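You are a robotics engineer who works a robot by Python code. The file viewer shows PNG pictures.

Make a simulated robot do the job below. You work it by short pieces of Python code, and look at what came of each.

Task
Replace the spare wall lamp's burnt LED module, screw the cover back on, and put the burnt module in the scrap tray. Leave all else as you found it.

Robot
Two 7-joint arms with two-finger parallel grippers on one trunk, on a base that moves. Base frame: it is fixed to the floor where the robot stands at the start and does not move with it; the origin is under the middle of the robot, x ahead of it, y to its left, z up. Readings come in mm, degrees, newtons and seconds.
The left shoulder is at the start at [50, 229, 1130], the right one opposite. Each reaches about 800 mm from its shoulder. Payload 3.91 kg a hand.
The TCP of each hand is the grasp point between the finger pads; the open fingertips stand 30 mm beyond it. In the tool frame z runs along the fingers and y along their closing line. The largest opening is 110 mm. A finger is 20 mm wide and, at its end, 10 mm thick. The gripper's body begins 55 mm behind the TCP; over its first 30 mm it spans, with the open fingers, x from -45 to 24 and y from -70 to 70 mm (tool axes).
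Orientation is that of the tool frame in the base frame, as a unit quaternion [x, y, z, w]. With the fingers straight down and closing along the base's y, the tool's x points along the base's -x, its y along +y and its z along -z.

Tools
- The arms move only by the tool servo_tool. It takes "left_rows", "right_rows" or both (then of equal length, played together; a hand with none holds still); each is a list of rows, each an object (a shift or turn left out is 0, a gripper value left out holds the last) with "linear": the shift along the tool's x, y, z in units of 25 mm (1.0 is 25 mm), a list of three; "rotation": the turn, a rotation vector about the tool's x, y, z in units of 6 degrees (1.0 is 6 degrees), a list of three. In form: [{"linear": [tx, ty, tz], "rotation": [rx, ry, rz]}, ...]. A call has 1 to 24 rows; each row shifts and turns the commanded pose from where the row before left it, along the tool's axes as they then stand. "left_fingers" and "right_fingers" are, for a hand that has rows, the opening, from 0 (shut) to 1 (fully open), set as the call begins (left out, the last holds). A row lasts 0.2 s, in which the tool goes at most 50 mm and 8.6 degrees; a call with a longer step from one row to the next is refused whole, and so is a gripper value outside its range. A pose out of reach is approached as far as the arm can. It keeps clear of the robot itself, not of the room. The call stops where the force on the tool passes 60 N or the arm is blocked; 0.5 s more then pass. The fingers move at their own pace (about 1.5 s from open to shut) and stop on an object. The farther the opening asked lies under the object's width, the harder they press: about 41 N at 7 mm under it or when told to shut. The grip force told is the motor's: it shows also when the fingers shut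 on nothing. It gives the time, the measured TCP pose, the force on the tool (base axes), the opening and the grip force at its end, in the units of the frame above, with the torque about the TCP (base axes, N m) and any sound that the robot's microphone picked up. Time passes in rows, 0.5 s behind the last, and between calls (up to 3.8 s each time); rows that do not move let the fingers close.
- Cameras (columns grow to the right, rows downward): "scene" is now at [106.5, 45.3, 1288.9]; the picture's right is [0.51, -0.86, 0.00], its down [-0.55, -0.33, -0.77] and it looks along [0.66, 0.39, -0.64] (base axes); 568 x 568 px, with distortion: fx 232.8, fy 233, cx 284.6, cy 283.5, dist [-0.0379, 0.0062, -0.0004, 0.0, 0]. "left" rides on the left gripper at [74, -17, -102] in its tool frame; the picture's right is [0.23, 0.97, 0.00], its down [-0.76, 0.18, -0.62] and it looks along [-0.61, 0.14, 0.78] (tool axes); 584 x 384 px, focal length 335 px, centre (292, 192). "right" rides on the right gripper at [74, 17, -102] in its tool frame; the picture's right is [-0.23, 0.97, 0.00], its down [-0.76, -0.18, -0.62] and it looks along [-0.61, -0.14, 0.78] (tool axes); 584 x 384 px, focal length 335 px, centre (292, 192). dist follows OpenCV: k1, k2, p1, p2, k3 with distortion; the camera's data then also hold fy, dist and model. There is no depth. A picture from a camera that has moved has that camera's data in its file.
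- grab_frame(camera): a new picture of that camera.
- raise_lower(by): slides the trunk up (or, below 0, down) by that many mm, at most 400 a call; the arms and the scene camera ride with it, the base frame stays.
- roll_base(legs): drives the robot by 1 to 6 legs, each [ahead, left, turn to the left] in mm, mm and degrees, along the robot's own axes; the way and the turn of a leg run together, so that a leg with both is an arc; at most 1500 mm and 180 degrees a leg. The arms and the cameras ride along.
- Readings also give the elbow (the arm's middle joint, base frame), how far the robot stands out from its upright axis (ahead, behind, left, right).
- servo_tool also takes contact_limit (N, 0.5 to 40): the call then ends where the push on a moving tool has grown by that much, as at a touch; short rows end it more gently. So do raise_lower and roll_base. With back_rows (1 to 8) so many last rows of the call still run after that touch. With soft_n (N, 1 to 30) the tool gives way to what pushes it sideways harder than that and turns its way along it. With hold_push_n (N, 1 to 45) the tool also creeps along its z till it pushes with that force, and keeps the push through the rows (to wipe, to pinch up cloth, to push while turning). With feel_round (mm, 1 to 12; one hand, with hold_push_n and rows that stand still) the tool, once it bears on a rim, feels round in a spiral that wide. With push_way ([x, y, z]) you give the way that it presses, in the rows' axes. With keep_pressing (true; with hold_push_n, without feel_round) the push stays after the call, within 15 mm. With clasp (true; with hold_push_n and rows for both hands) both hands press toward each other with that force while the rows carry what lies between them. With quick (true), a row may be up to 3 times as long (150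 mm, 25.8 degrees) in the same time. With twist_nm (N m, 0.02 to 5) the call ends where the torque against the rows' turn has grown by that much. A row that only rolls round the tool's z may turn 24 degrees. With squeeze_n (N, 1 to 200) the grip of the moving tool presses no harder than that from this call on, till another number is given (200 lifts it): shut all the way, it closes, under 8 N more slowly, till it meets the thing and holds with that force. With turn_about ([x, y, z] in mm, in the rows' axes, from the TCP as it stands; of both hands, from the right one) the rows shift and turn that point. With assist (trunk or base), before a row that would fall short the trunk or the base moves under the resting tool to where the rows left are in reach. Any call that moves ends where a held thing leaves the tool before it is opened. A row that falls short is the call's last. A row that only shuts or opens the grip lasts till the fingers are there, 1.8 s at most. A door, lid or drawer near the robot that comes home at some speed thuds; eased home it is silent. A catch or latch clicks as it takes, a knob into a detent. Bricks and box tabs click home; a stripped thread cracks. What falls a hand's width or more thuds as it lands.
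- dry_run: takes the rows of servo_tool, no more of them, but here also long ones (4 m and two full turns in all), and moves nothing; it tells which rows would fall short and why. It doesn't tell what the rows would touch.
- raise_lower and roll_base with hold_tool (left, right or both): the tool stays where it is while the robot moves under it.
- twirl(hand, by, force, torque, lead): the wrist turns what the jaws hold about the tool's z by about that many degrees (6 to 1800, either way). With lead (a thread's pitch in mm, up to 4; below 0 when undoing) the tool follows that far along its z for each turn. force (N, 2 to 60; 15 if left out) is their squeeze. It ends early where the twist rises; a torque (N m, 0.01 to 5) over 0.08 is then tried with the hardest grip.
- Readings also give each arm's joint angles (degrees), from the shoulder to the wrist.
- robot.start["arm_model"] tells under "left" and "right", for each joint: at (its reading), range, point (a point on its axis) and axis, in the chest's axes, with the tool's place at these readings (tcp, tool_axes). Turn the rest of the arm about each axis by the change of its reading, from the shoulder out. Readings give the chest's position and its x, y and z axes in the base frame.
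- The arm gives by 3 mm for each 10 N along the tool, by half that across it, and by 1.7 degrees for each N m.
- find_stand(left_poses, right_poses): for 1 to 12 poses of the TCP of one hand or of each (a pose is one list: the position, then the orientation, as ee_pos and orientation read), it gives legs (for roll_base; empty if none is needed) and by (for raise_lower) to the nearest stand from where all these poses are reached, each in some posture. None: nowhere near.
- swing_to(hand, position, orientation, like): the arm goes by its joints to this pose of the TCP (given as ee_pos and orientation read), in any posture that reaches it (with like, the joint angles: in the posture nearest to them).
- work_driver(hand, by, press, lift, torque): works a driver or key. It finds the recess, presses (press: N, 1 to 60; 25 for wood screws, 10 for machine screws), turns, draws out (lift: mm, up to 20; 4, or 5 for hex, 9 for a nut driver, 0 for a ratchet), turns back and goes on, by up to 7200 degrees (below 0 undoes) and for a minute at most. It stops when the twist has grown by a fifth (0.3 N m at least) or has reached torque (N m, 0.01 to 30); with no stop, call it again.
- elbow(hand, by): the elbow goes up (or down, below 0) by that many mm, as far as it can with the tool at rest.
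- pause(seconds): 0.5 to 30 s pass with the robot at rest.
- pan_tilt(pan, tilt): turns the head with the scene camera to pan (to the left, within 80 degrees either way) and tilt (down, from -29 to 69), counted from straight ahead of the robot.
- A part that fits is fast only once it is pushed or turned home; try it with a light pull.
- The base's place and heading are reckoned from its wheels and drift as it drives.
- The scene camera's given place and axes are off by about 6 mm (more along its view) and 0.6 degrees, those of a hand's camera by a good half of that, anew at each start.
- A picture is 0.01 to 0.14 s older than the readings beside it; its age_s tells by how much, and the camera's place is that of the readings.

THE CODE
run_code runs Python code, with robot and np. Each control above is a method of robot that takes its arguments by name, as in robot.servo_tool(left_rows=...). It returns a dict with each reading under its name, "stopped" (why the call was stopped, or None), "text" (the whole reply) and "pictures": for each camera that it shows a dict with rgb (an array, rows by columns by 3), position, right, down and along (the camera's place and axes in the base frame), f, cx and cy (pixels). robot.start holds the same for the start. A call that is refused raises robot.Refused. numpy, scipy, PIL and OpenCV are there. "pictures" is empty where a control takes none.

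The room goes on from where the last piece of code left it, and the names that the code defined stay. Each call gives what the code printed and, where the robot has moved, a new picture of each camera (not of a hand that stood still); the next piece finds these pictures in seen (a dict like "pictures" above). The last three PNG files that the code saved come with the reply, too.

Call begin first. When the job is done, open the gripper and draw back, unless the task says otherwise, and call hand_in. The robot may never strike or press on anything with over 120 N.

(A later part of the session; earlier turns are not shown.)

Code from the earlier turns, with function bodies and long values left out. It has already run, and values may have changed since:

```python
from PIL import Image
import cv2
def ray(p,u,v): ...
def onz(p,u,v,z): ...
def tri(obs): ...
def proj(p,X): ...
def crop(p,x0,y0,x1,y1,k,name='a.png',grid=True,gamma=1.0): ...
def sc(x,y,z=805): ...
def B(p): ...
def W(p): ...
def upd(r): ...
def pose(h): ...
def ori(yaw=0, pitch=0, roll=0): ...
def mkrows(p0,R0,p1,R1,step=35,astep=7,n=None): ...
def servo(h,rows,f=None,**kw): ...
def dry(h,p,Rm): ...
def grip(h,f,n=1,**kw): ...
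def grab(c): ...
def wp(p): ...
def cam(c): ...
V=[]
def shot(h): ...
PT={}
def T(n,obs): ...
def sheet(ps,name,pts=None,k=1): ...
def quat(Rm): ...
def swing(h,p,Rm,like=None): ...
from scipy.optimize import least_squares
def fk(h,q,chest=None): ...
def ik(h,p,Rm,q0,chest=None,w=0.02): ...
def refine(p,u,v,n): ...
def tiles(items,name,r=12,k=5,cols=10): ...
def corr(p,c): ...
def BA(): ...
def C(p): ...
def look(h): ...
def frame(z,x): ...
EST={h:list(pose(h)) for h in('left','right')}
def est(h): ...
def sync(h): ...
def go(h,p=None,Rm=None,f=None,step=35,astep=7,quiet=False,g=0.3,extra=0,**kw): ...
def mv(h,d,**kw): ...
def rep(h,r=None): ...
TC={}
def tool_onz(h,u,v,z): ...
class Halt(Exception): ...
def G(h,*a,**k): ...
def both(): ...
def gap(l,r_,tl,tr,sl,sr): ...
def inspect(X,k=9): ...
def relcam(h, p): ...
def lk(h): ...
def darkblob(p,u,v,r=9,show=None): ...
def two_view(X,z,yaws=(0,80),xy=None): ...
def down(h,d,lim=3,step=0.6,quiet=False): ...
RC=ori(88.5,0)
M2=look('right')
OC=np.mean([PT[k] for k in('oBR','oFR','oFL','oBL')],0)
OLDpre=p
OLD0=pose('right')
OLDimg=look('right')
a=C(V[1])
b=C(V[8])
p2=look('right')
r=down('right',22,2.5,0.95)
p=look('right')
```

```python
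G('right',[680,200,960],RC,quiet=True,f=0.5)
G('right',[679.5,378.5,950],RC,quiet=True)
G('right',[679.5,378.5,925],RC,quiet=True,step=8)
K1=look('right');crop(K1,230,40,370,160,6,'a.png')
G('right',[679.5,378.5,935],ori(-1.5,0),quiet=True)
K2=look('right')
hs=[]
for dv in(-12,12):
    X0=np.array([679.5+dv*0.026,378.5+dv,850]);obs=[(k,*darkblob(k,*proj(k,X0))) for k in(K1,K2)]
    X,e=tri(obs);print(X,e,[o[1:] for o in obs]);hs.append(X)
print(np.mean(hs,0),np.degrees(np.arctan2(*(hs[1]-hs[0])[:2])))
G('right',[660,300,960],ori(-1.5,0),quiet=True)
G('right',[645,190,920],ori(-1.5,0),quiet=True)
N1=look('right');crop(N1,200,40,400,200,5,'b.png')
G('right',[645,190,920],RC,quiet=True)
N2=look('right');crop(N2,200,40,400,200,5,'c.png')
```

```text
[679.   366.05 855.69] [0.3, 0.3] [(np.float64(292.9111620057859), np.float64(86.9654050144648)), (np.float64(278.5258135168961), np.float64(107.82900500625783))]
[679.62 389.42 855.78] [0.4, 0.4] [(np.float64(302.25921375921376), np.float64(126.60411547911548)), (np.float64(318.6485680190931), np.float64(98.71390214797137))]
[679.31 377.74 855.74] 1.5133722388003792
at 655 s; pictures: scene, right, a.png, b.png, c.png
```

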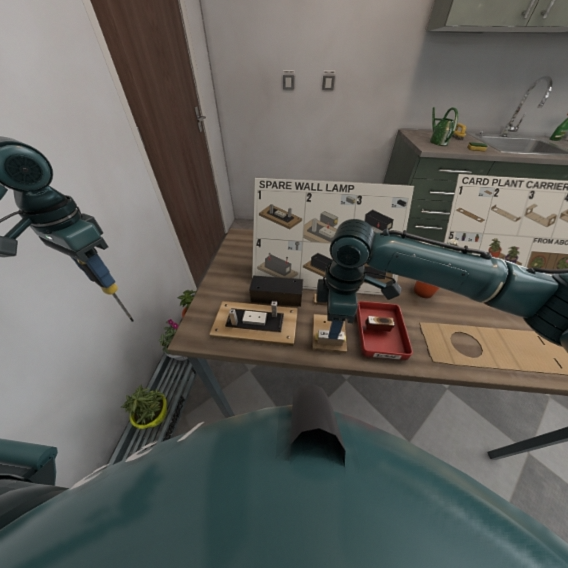

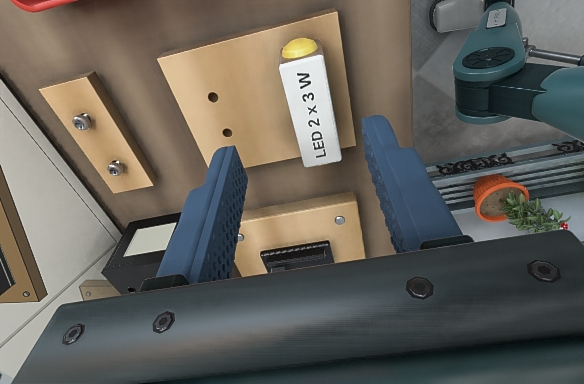

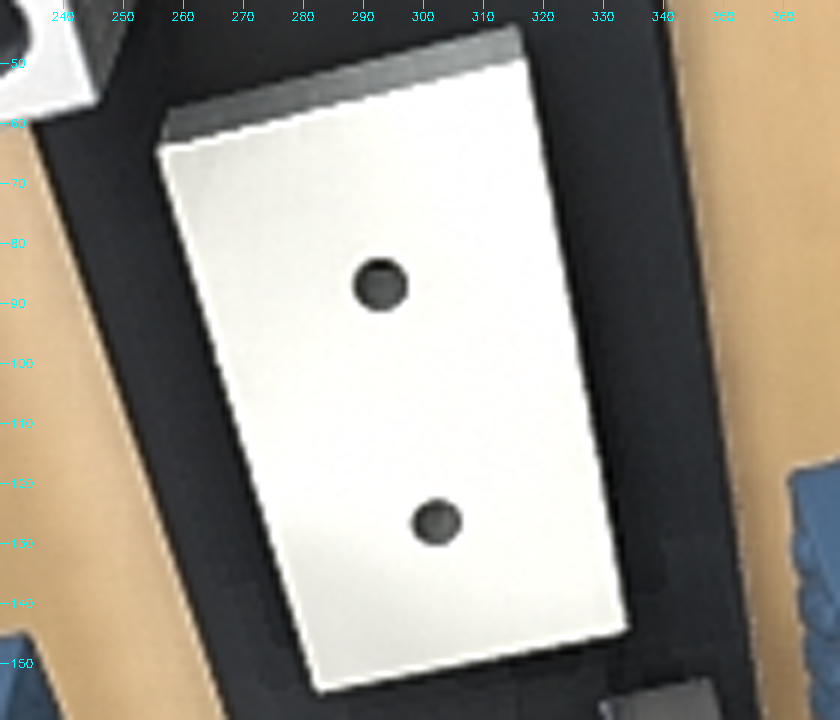

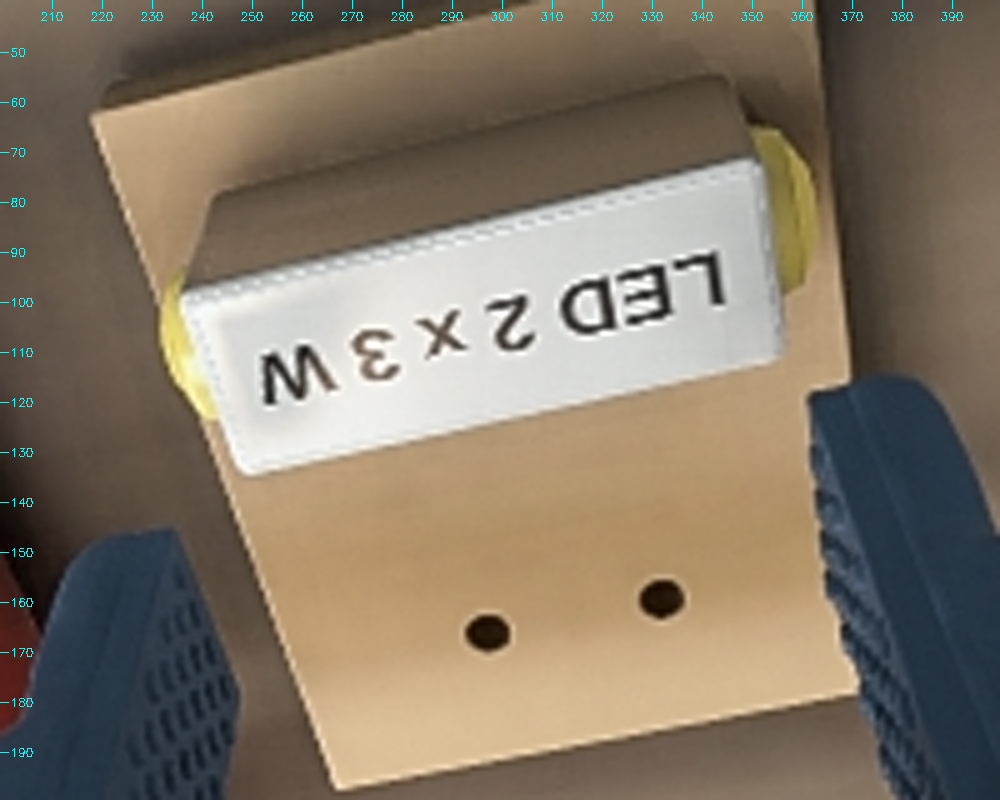

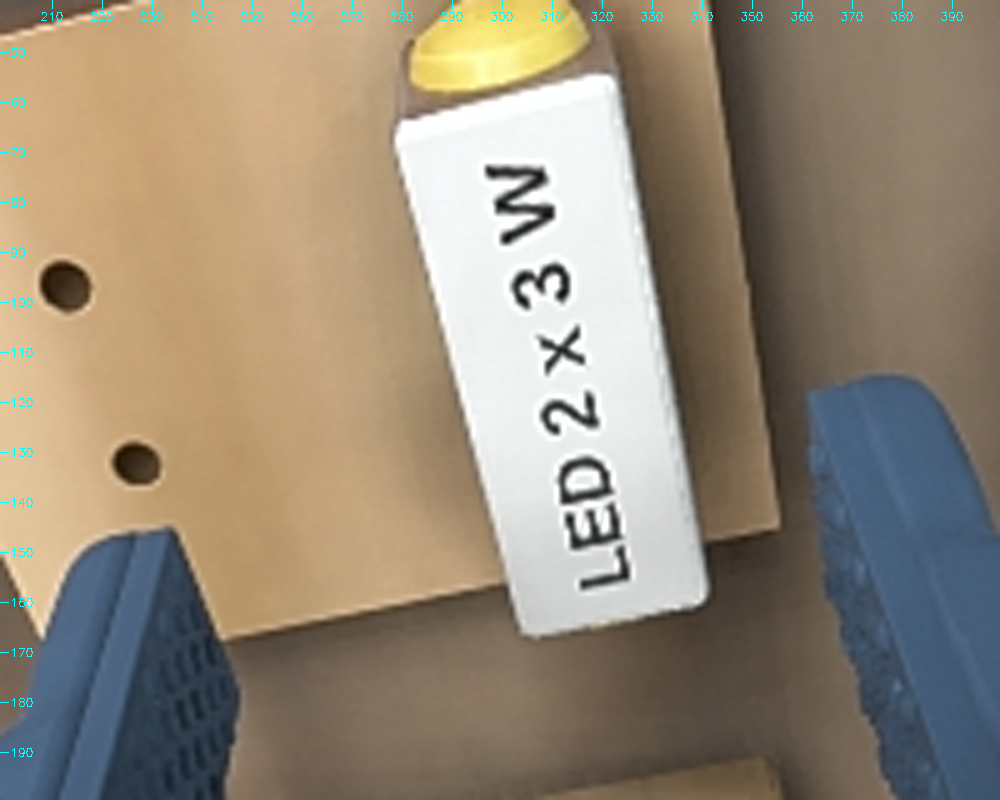

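```python
T('nBR',[(N1,247.5,135),(N2,278.5,64)])
T('nFR',[(N1,235,98),(N2,322,54)])
T('nFL',[(N1,352,70.5),(N2,342,160)])
T('nBL',[(N1,356.5,111),(N2,304,167.5)])
NC=np.mean([PT[k] for k in('nBR','nFR','nFL','nBL')],0);print(NC)
dv=(PT['nFL']+PT['nBL']-PT['nFR']-PT['nBR']);yawN=90-np.degrees(np.arctan2(dv[0],dv[1]));print(yawN)
tg=NC+(OLD0[0]-OC)*[0,0,1]
G('right',tg+[0,0,30],ori(yawN,0),quiet=True,f=0.38)
G('right',tg,ori(yawN,0),step=4,contact_limit=4)
p=look('right');crop(p,200,60,400,260,4,'a.png')
def edges(p,q,name,box=(200,60,400,260),k=4):
    x0,y0,x1,y1=box
    a=cv2.resize(p['rgb'][y0:y1,x0:x1],None,fx=k,fy=k,interpolation=cv2.INTER_CUBIC)
    b=cv2.resize(q['rgb'][y0:y1,x0:x1],None,fx=k,fy=k,interpolation=cv2.INTER_CUBIC)
    e=cv2.Canny(cv2.GaussianBlur(cv2.cvtColor(b,cv2.COLOR_RGB2GRAY),(0,0),2),12,30)
    a[e>0]=(255,0,0);Image.fromarray(a).save(name)
edges(p,OLDimg,'b.png')
```

```text
nBR [645.44 160.06 864.95] [0.8, 0.8]
nFR [625.08 160.83 864.01] [0.5, 0.5]
nFL [625.83 218.79 865.13] [0.9, 0.9]
nBL [646.97 218.15 865.06] [0.5, 0.5]
[635.83 189.46 864.79]
88.87944102890168
right p [636.25 190.33 874.3 ] x [-0.015, -1.0, -0.002] z [-0.001, 0.002, -1.0] F [-0.35  0.28  0.3 ] T [-0.04  0.01  0.04] w 41.9 g 0.0 stop None
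    innov [0.42 0.87 1.19] [0.09 0.07 0.27]
at 657 s; pictures: scene, right, a.png, b.png
```

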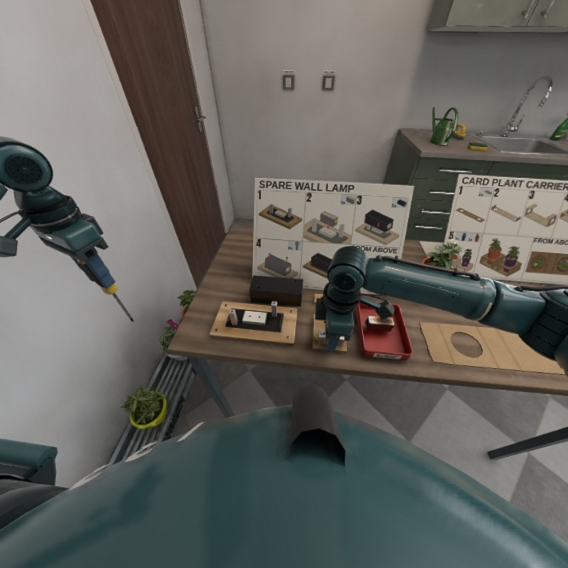

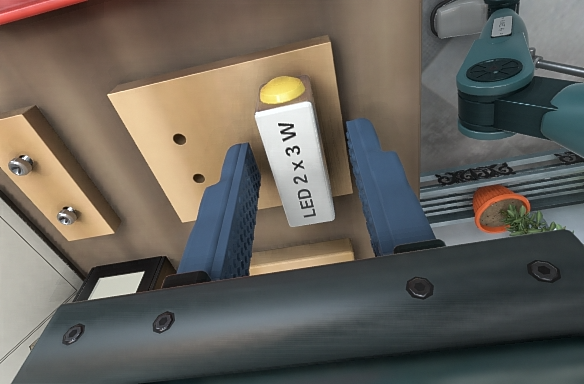

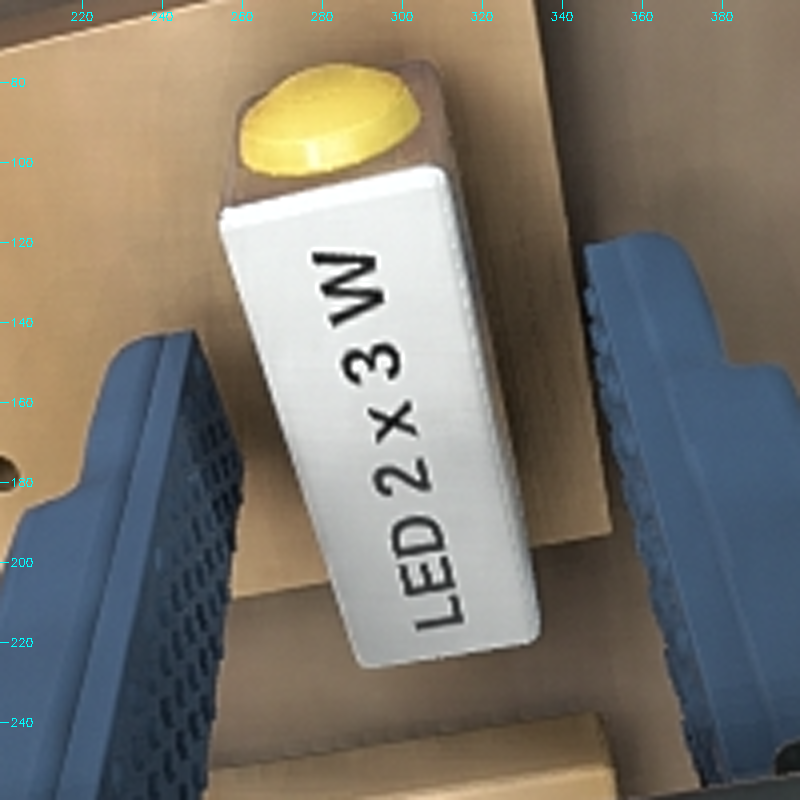

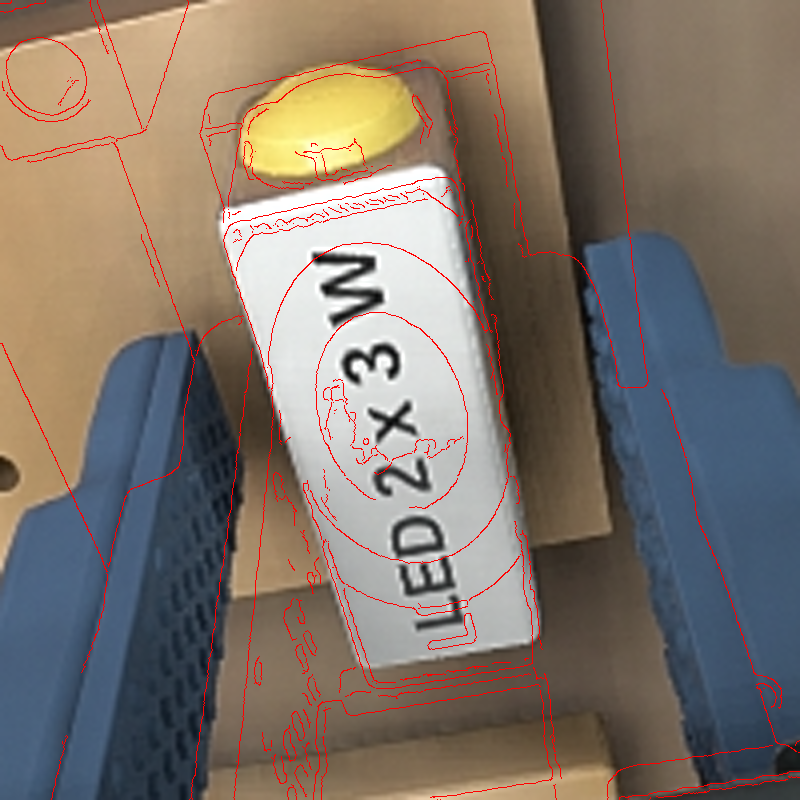

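```python
def solve_off(dn,df,z0=9):
    f=lambda x,z:proj(TC['right'],[x,0,z])[1]
    J=np.array([[f(x+1,z0)-f(x,z0),f(x,z0+1)-f(x,z0)] for x in(29.5,-29.5)]);print(J)
    return np.linalg.solve(J,[dn,df])
dx,dz=solve_off(-3.0,-4.8);print(dx,dz)
mv('right',est('right')[1]@np.array([dx,-0.4,dz]),g=0)
grip('right',0,squeeze_n=200)
NEWimg=look('right');edges(NEWimg,OLDimg,'b.png')
```

```text
[[-2.6  -1.2 ]
 [-1.54 -1.52]]
-0.5670029624307865 3.741231907009168
right p [636.02 190.69 869.5 ] x [-0.015, -1.0, -0.002] z [-0.001, 0.002, -1.0] F [ 0.29 -0.06  0.8 ] T [-0.    0.03  0.02] w 41.9 g 0.1 stop None
    innov [-0.35  0.4  -0.22] [0.06 0.05 0.19]
right p [636.   190.59 869.5 ] x [-0.015, -1.0, 0.001] z [-0.002, -0.001, -1.0] F [ 0.26  0.25 -0.1 ] T [-0.04 -0.03  0.  ] w 21.1 g 40.9 stop None
at 659 s; pictures: scene, right, b.png
```

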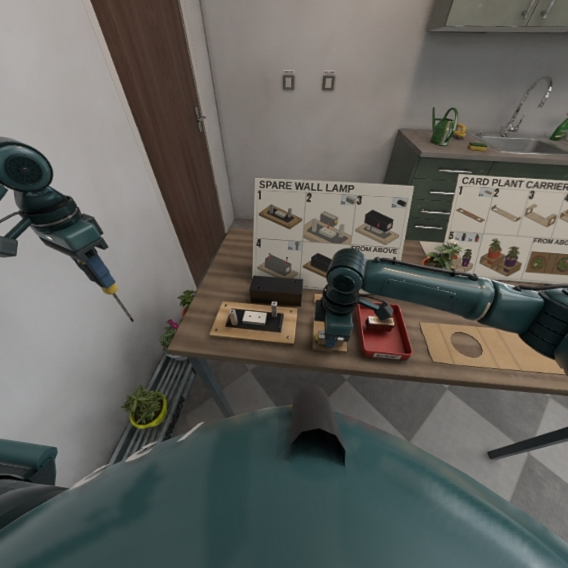

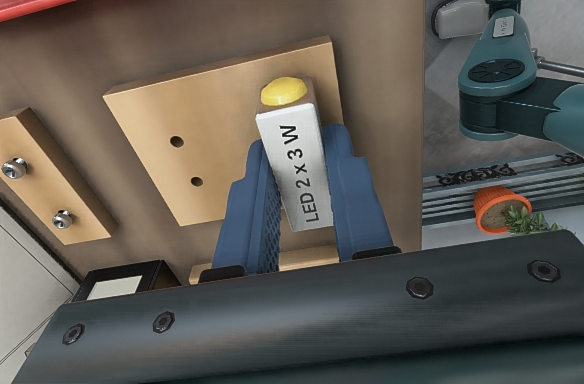

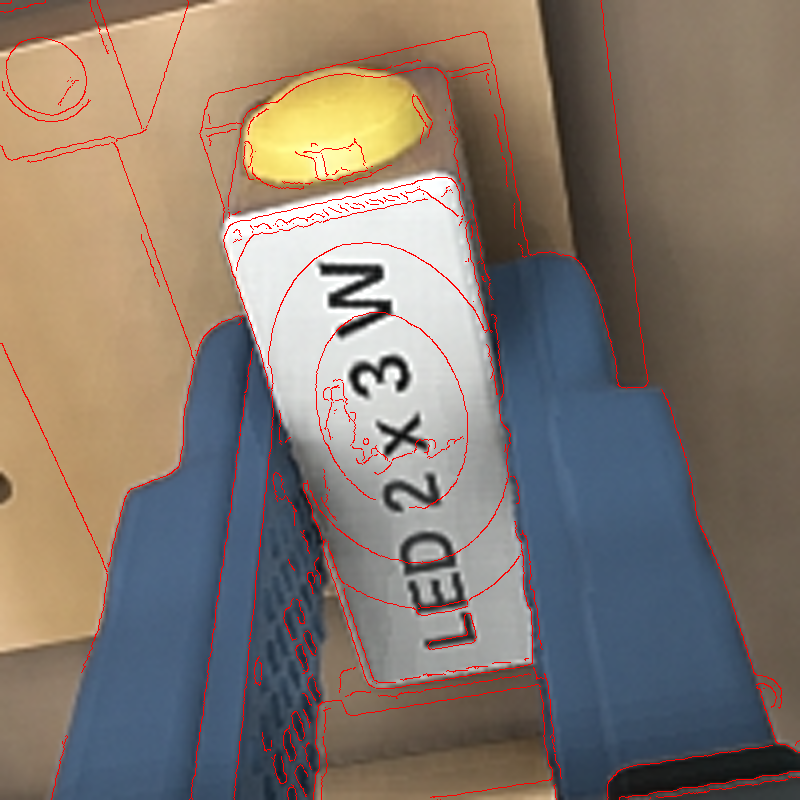

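```python
G('right',est('right')[0]+[0,0,18],step=1.5,contact_limit=15)
G('right',[640,200,960],RC,quiet=True)
G('right',[679.4,378.3,955],RC,quiet=True)
G('right',[679.4,378.3,902],RC,step=4,contact_limit=3)
p=look('right');crop(p,190,40,350,130,7,'a.png');crop(OLDimg,190,40,350,130,7,'b.png');edges(p,OLDimg,'c.png')
```

```text
right p [636.05 189.86 886.9 ] x [-0.015, -1.0, -0.002] z [-0.001, 0.002, -1.0] F [-0.53  0.83 -0.3 ] T [ 0.03 -0.04  0.04] w 21.1 g 40.6 stop None
    innov [-0.32 -0.42 -0.82] [0.06 0.05 0.19]
right p [678.27 376.96 900.8 ] x [-0.025, -1.0, -0.003] z [0.0, 0.003, -1.0] F [-0.32 -0.54 -0.7 ] T [-0.03  0.02 -0.02] w 21.1 g 40.9 stop None
    innov [-1.13 -1.34 -1.2 ] [ 0.16 -0.02  0.07]
at 668 s; pictures: scene, right, a.png, b.png, c.png
```

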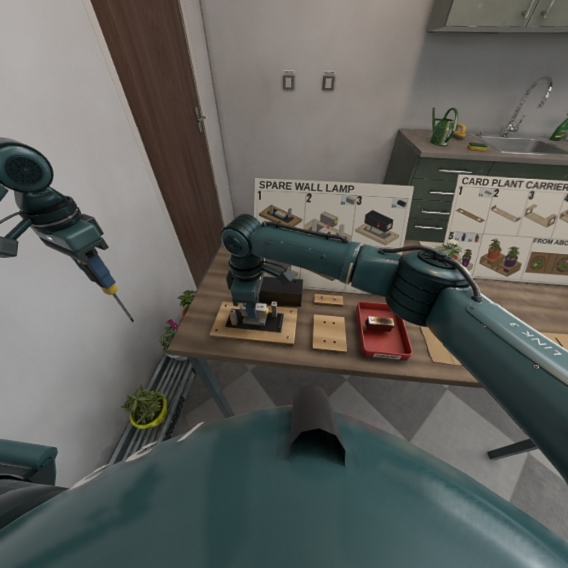

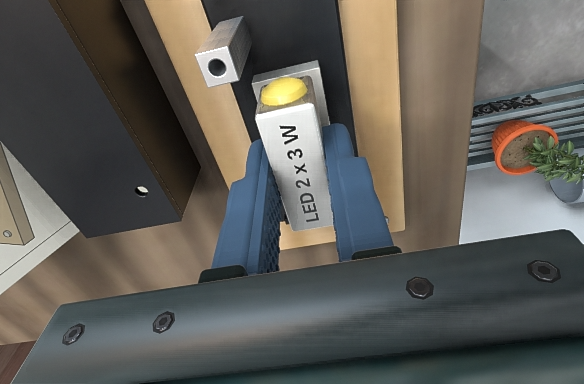

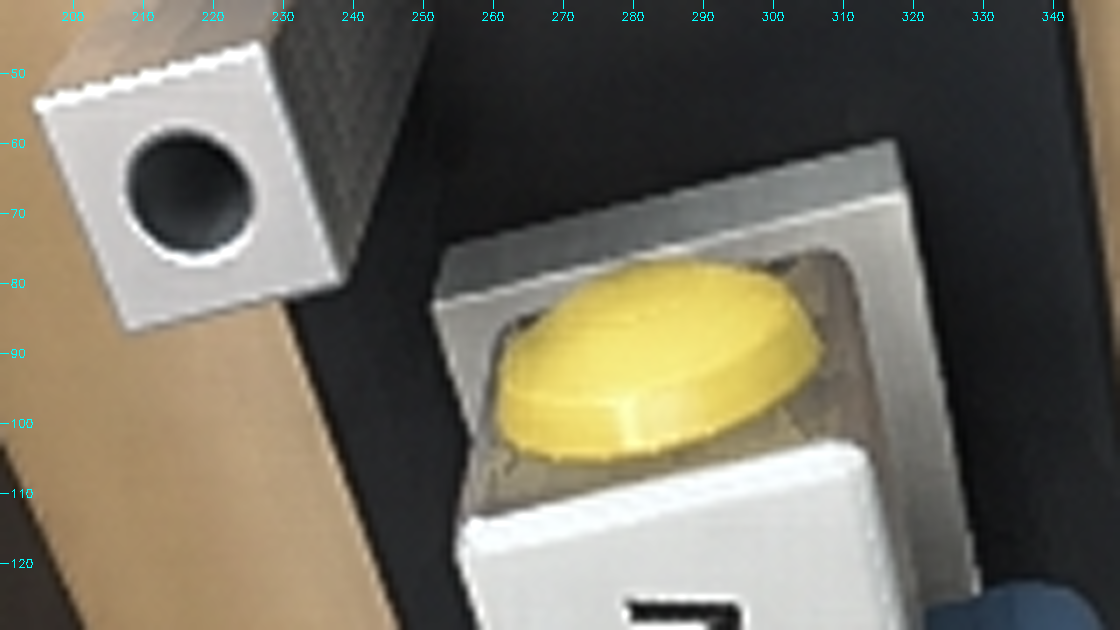

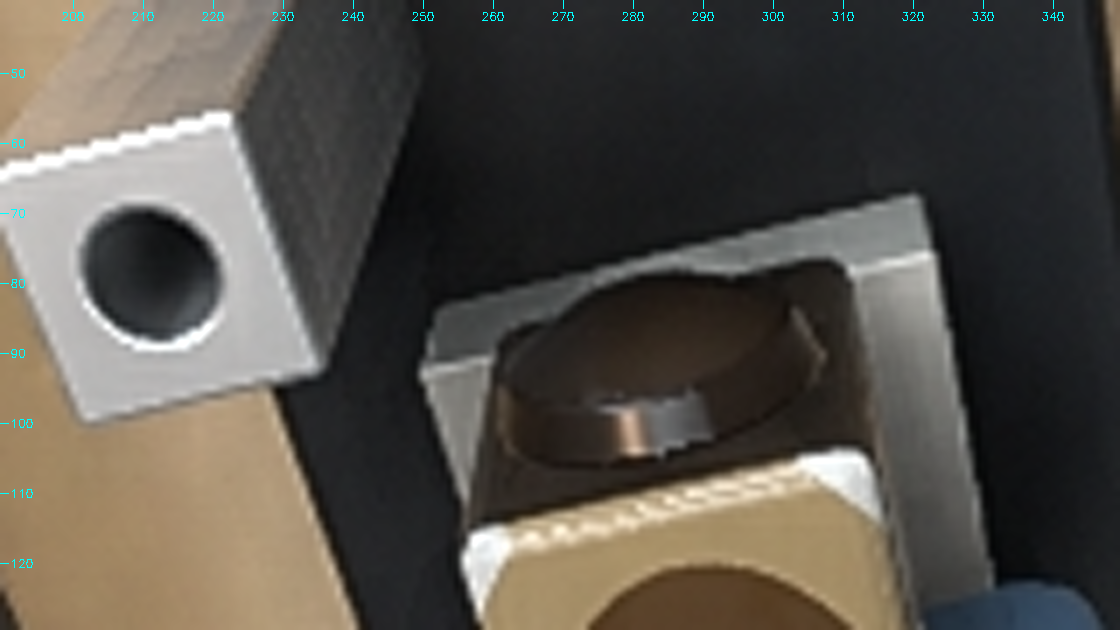

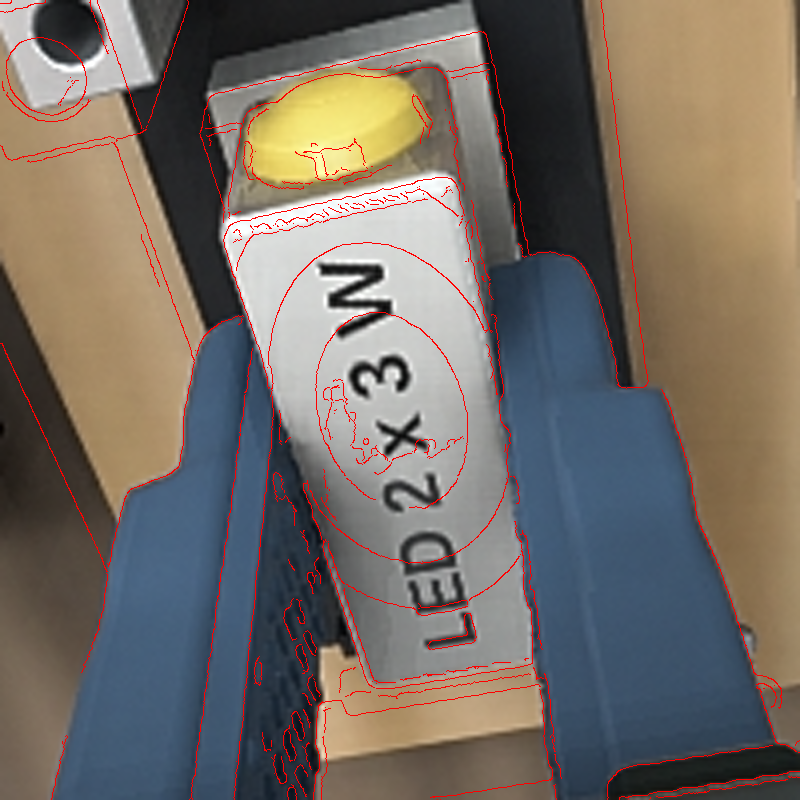

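```python
ref=[((211.1,78.6),1.2),((249.6,92.3),36),((322.9,75.2),36)]
def offset(ref,now):
    X=[tool_onz('right',*uv,z) for uv,z in ref]
    f=lambda t:np.concatenate([proj(TC['right'],x+t)-np.array(n) for x,n in zip(X,now)])
    o=least_squares(f,np.zeros(3));print('offset in tool',o.x,'res',o.fun);return o.x
t=offset(ref,[(216.6,67.3),(251.3,82.8),(318.9,66.4)])
t[0]-=0.3
mv('right',est('right')[1]@np.array([t[0],t[1],2.0]),g=0)
p=look('right');crop(p,190,40,350,130,7,'a.png')
```

```text
offset in tool [-0.62 -0.9  13.37] res [ 0.12 -0.14 -0.25 -0.05  0.09  0.23]
right p [679.63 379.43 901.3 ] x [-0.025, -1.0, -0.003] z [0.0, 0.003, -1.0] F [ 0.1  -0.02 -0.7 ] T [ 0.    0.   -0.01] w 21.1 g 40.8 stop None
    innov [-0.36  0.63  1.66] [ 0.11 -0.01  0.05]
at 668 s; pictures: scene, a.png
```

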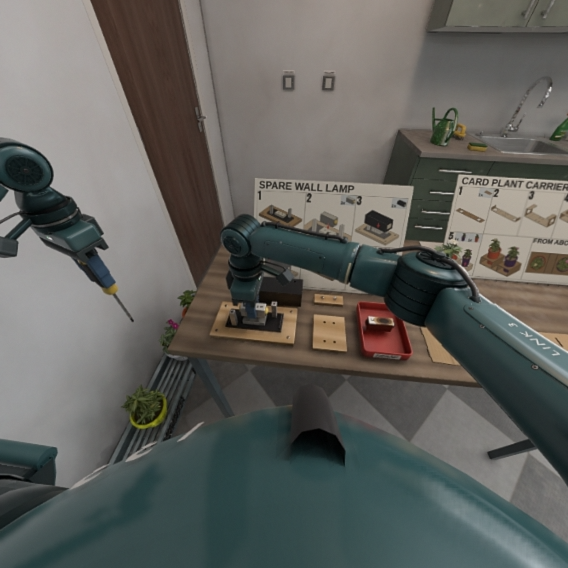

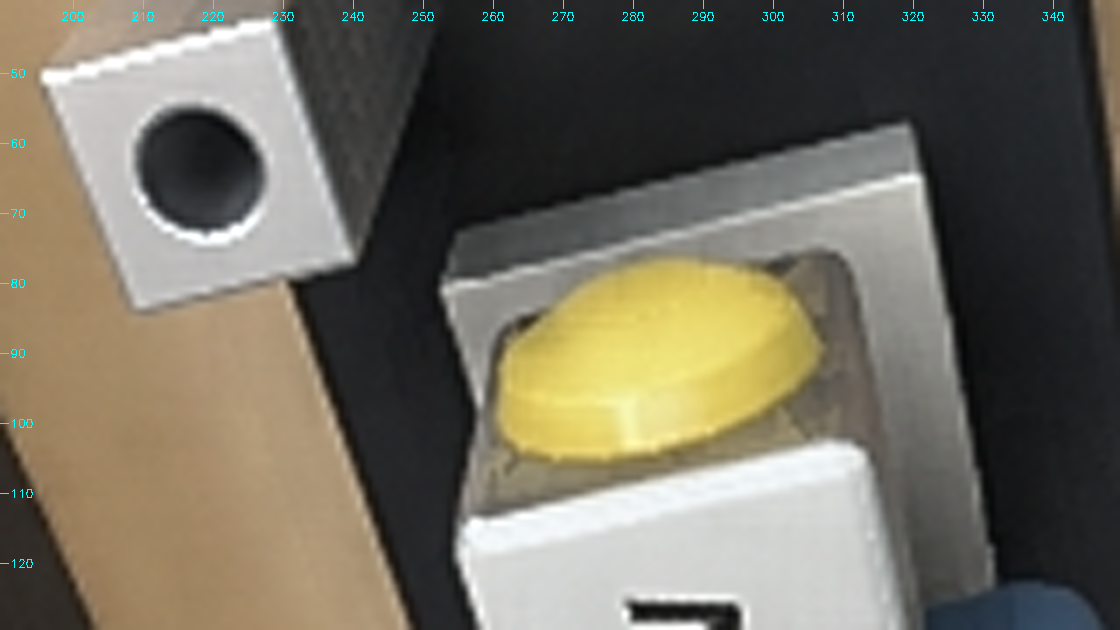

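```python
t=offset(ref,[(218.2,64.1),(252.6,80.1),(321,64)])
t[0]-=0.3
mv('right',est('right')[1]@np.array([t[0]*.7,t[1]*.7,1.0]),g=0,quiet=True)
r=down('right',12,4,0.5)
p=look('right');crop(p,190,40,350,130,7,'a.png')
```

```text
offset in tool [ 0.42  0.16 12.9 ] res [ 0.09 -0.26 -0.12  0.29 -0.01  0.06]
right p [679.07 378.73 895.4 ] x [-0.025, -1.0, -0.003] z [0.0, 0.003, -1.0] F [-0.06  0.22 -0.1 ] T [0.02 0.05 0.04] w 21.1 g 41.3 stop stopped in row 12 (right hand): the force on the tool changed by as much as was asked; the commanded pose now lies on the row's line, as far along as the tool got
    ["stopped in row 12 (right hand): the force on the tool changed by as much as was asked; the commanded pose now lies on the row's line, as far along as the tool got"]
    innov [-0.8   0.02  8.76] [ 0.11 -0.01  0.05]
at 672 s; pictures: scene, right, a.png
```

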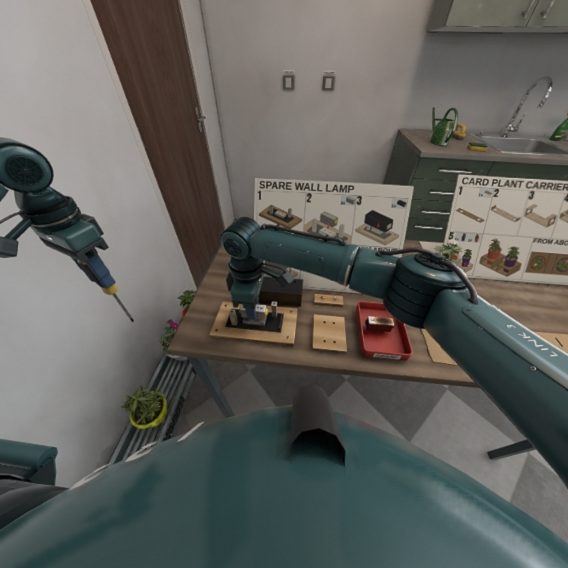

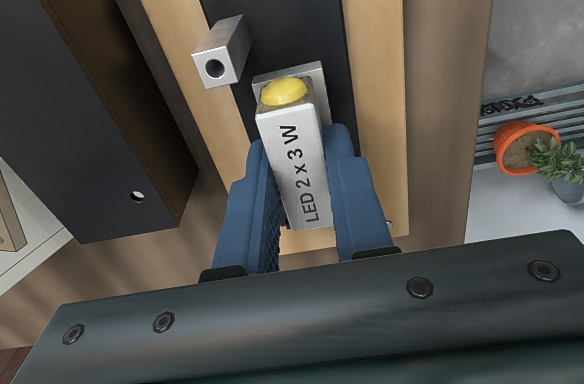

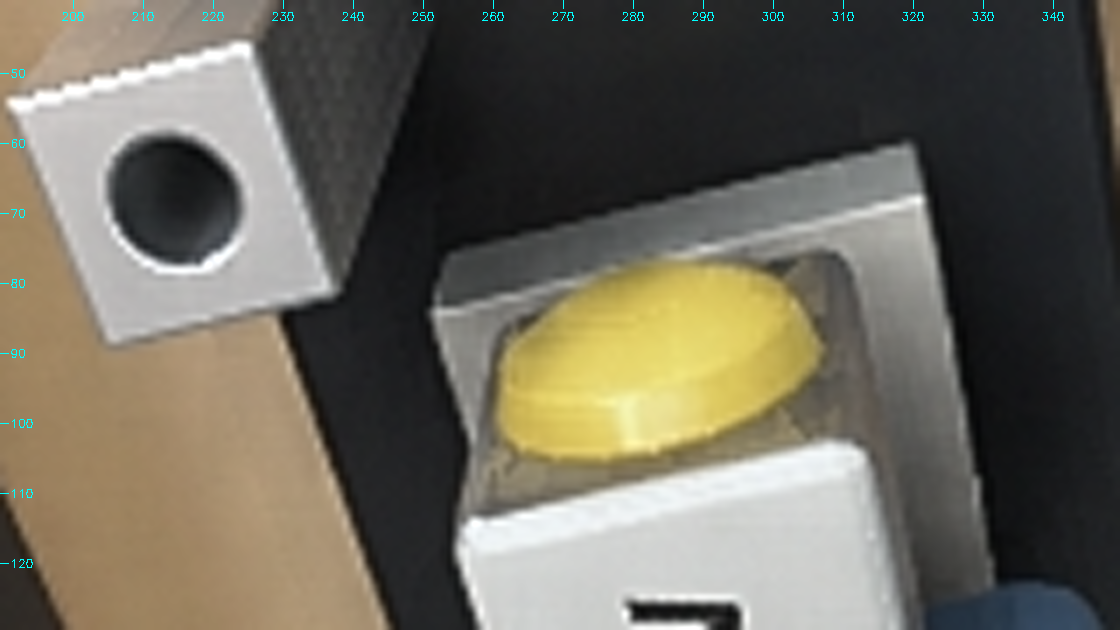

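```python
t=offset(ref,[(214.5,68),(251.2,84),(321.5,67.2)])
```

```text
offset in tool [0.89 0.13 7.24] res [ 0.15 -0.01 -0.31 -0.02  0.11  0.03]
at 672 s; pictures: none, as the robot has not moved
```

```python
mv('right',est('right')[1]@np.array([0.65,0.1,-0.8]),g=0,quiet=True)
p=look('right');crop(p,190,40,350,130,7,'b.png')
r=down('right',9,8,0.4)
p=look('right');crop(p,190,40,350,130,7,'a.png')
```

```text
right p [679.97 378.64 894.2 ] x [-0.025, -1.0, -0.003] z [0.0, 0.003, -1.0] F [0.26 0.25 0.7 ] T [-0.02 -0.01  0.04] w 21.1 g 41.9 stop stopped in row 17 (right hand): the force on the tool changed by as much as was asked; the commanded pose now lies on the row's line, as far along as the tool got
    ["stopped in row 17 (right hand): the force on the tool changed by as much as was asked; the commanded pose now lies on the row's line, as far along as the tool got"]
    innov [0.22 0.57 7.  ] [ 0.11 -0.01  0.05]
at 676 s; pictures: scene, b.png, a.png
```

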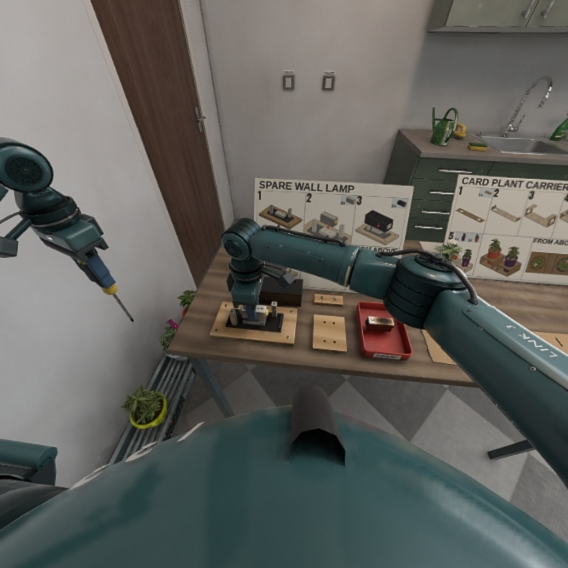

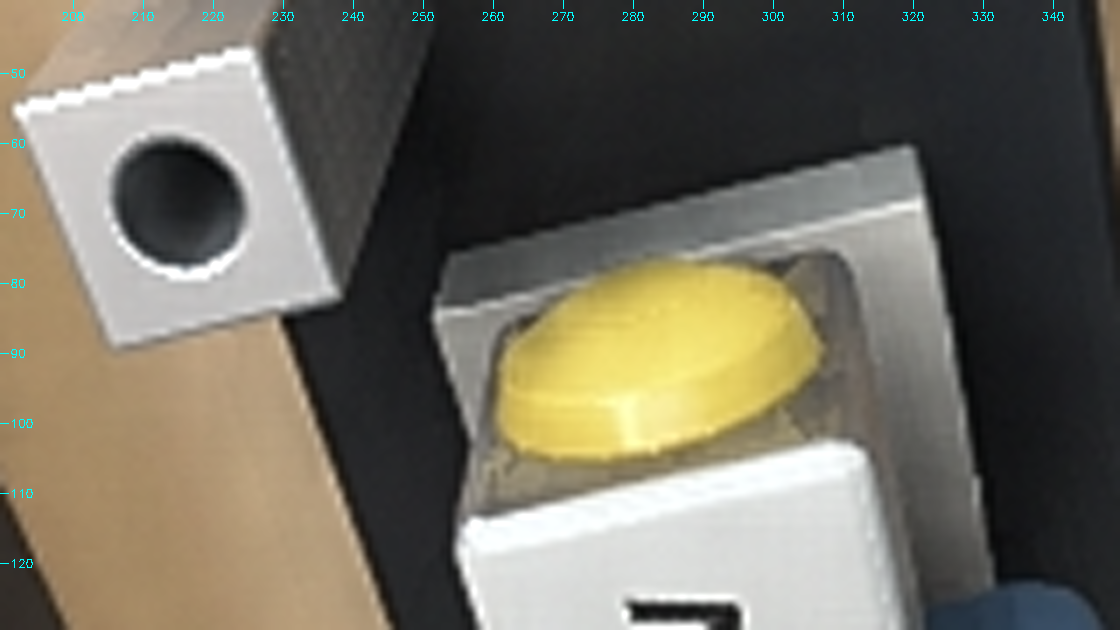

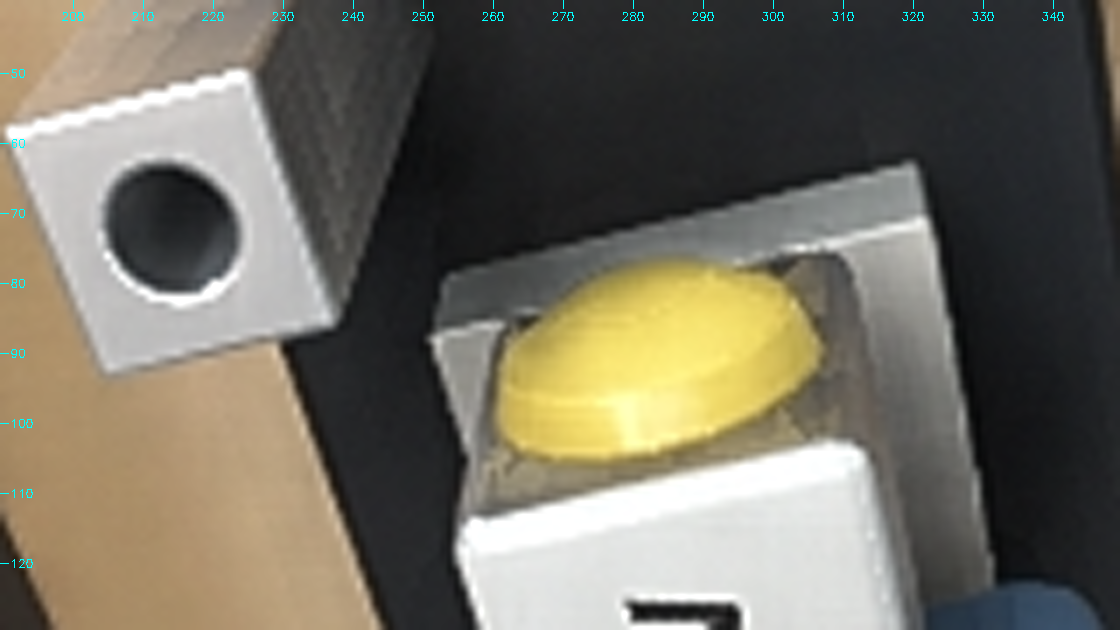

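```python
t=offset(ref,[(214,72.3),(251,87.2),(321.8,70)])
r=servo('right',[{'linear':[0,0,0]}]*12,hold_push_n=20);rep('right',r);sync('right')
p=look('right');edges(p,OLDimg,'a.png',box=(190,40,350,130),k=7)
```

```text
offset in tool [0.17 0.   5.46] res [ 0.12 -0.2  -0.27 -0.09  0.11  0.35]
right p [679.14 379.53 889.1 ] x [-0.022, -1.0, -0.003] z [0.0, 0.003, -1.0] F [-0.35 -2.07 19.2 ] T [-0.22  0.1  -0.03] w 21.1 g 41.5 stop None
    ['heard: snap']
at 679 s; pictures: scene, right, a.png
```

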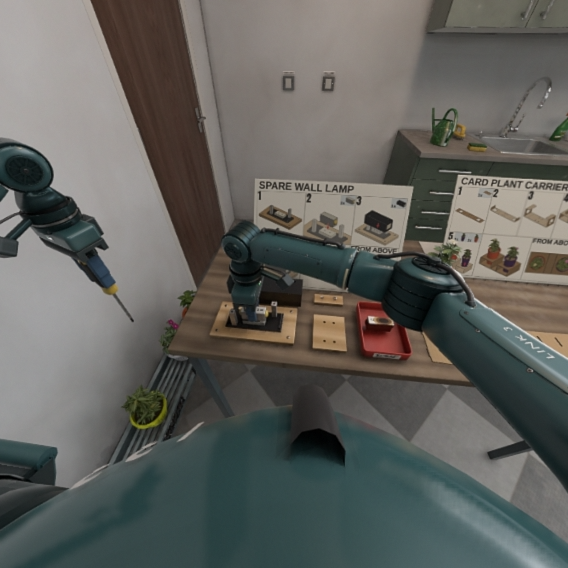

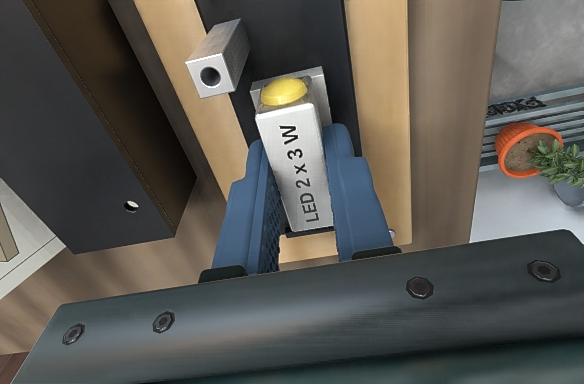

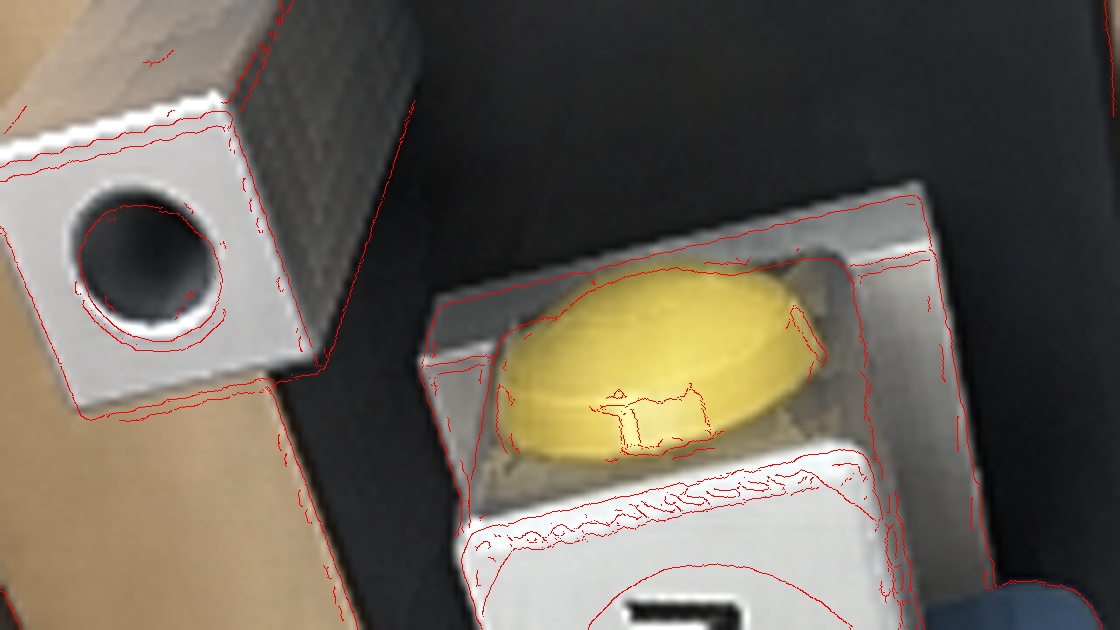

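```python
r=upd(robot.pause(seconds=0.6));rep('right')
sync('right')
r=go('right',est('right')[0]+[0,0,3],step=0.3,contact_limit=4)
r=upd(robot.pause(seconds=0.6));rep('right',r)
p=look('right');edges(p,OLDimg,'a.png',box=(190,40,350,130),k=7)
```

```text
right p [679.14 379.53 889.1 ] x [-0.022, -1.0, -0.003] z [0.0, 0.003, -1.0] F [-0.35 -1.15 17.9 ] T [-0.17  0.09  0.01] w 21.1 g 40.8 stop None
right p [679.24 379.51 889.1 ] x [-0.025, -1.0, -0.003] z [0.0, 0.003, -1.0] F [-0.06 -0.29  0.3 ] T [-0.08 -0.    0.05] w 21.1 g 41.1 stop stopped in row 2 (right hand): the force on the tool changed by as much as was asked; the commanded pose now lies on the row's line, as far along as the tool got
    ["stopped in row 2 (right hand): the force on the tool changed by as much as was asked; the commanded pose now lies on the row's line, as far along as the tool got"]
    innov [ 0.1  -0.02 -3.  ] [ 0.    0.   -0.16]
right p [679.24 379.51 889.1 ] x [-0.025, -1.0, -0.003] z [0.0, 0.003, -1.0] F [ 0.58  2.64 -0.7 ] T [-0.03 -0.    0.02] w 21.1 g 41.0 stop None
at 681 s; pictures: scene, a.png
```

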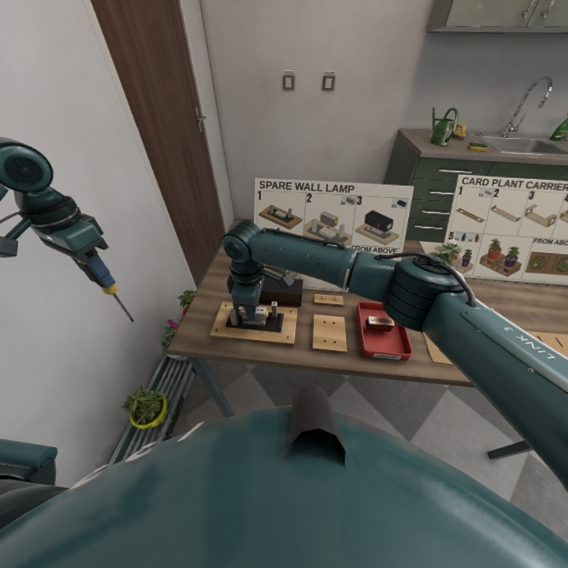

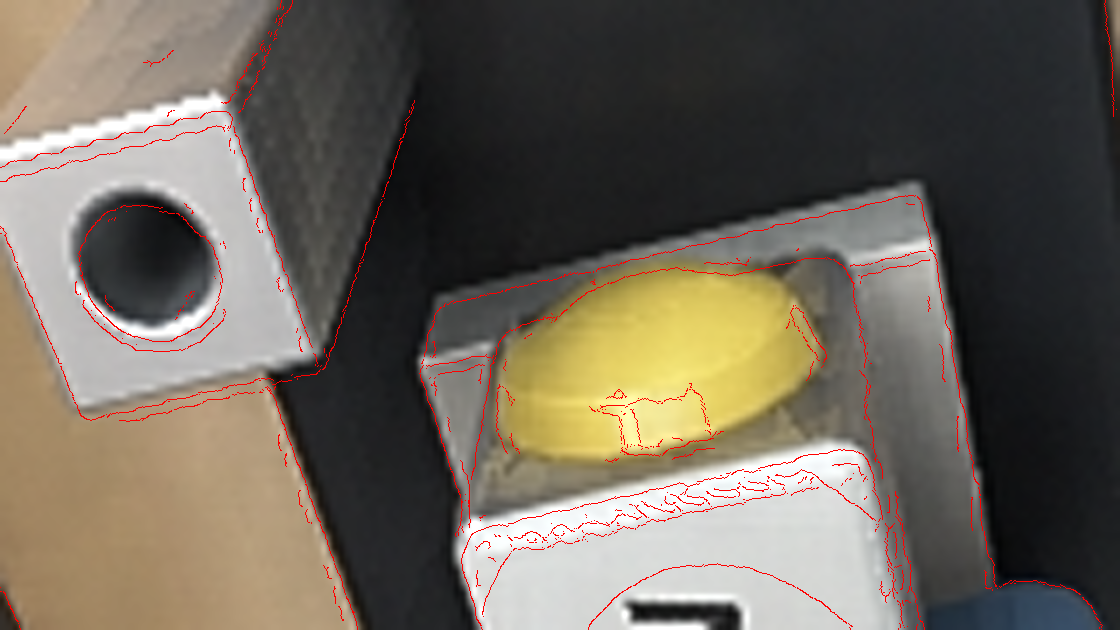

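```python
r=go('right',est('right')[0]+[0,0,1.4],step=0.3,extra=3,g=0)
r=servo('right',[{'linear':[0,0,0]}]*8,hold_push_n=22);rep('right',r);sync('right')
r=go('right',est('right')[0]+[0,0,1],step=0.3,contact_limit=4,quiet=True);sync('right')
grip('right',0.38)
p=look('right');edges(p,OLDpre,'a.png')
G('right',est('right')[0]+[0,0,60],step=8,quiet=True)
G('right',[672,378,950],ori(-1.5,0),quiet=True,f=0.72)
p=look('right');edges(p,M2,'b.png',box=(200,40,420,200),k=5)
```

```text
right p [679.24 379.51 889.1 ] x [-0.025, -1.0, -0.003] z [0.0, 0.003, -1.0] F [ 0.88  3.08 -2.6 ] T [-0.02 -0.03  0.03] w 21.1 g 41.3 stop None
    innov [ 0.   0.  -1.4] [0. 0. 0.]
right p [679.14 379.53 889.1 ] x [-0.022, -1.0, -0.003] z [0.0, 0.003, -1.0] F [ 0.05 -0.73 22.4 ] T [-0.17  0.13  0.  ] w 21.1 g 40.5 stop None
right p [679.24 379.51 889.1 ] x [-0.025, -1.0, -0.003] z [0.0, 0.003, -1.0] F [ 0.15 -0.24  0.5 ] T [-0.02 -0.01  0.02] w 21.1 g 40.9 stop stopped in row 2 (right hand): the force on the tool changed by as much as was asked; the commanded pose now lies on the row's line, as far along as the tool got
    ["stopped in row 2 (right hand): the force on the tool changed by as much as was asked; the commanded pose now lies on the row's line, as far along as the tool got"]
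    innov [ 0.1  -0.02 -1.  ] [ 0.    0.   -0.16]
right p [679.6 377.9 888.9] x [-0.025, -1.0, -0.003] z [0.0, 0.003, -1.0] F [-0.08  1.04  0.5 ] T [ 0.01  0.01 -0.04] w 41.8 g 0.1 stop None
at 691 s; pictures: scene, right, a.png, b.png
```

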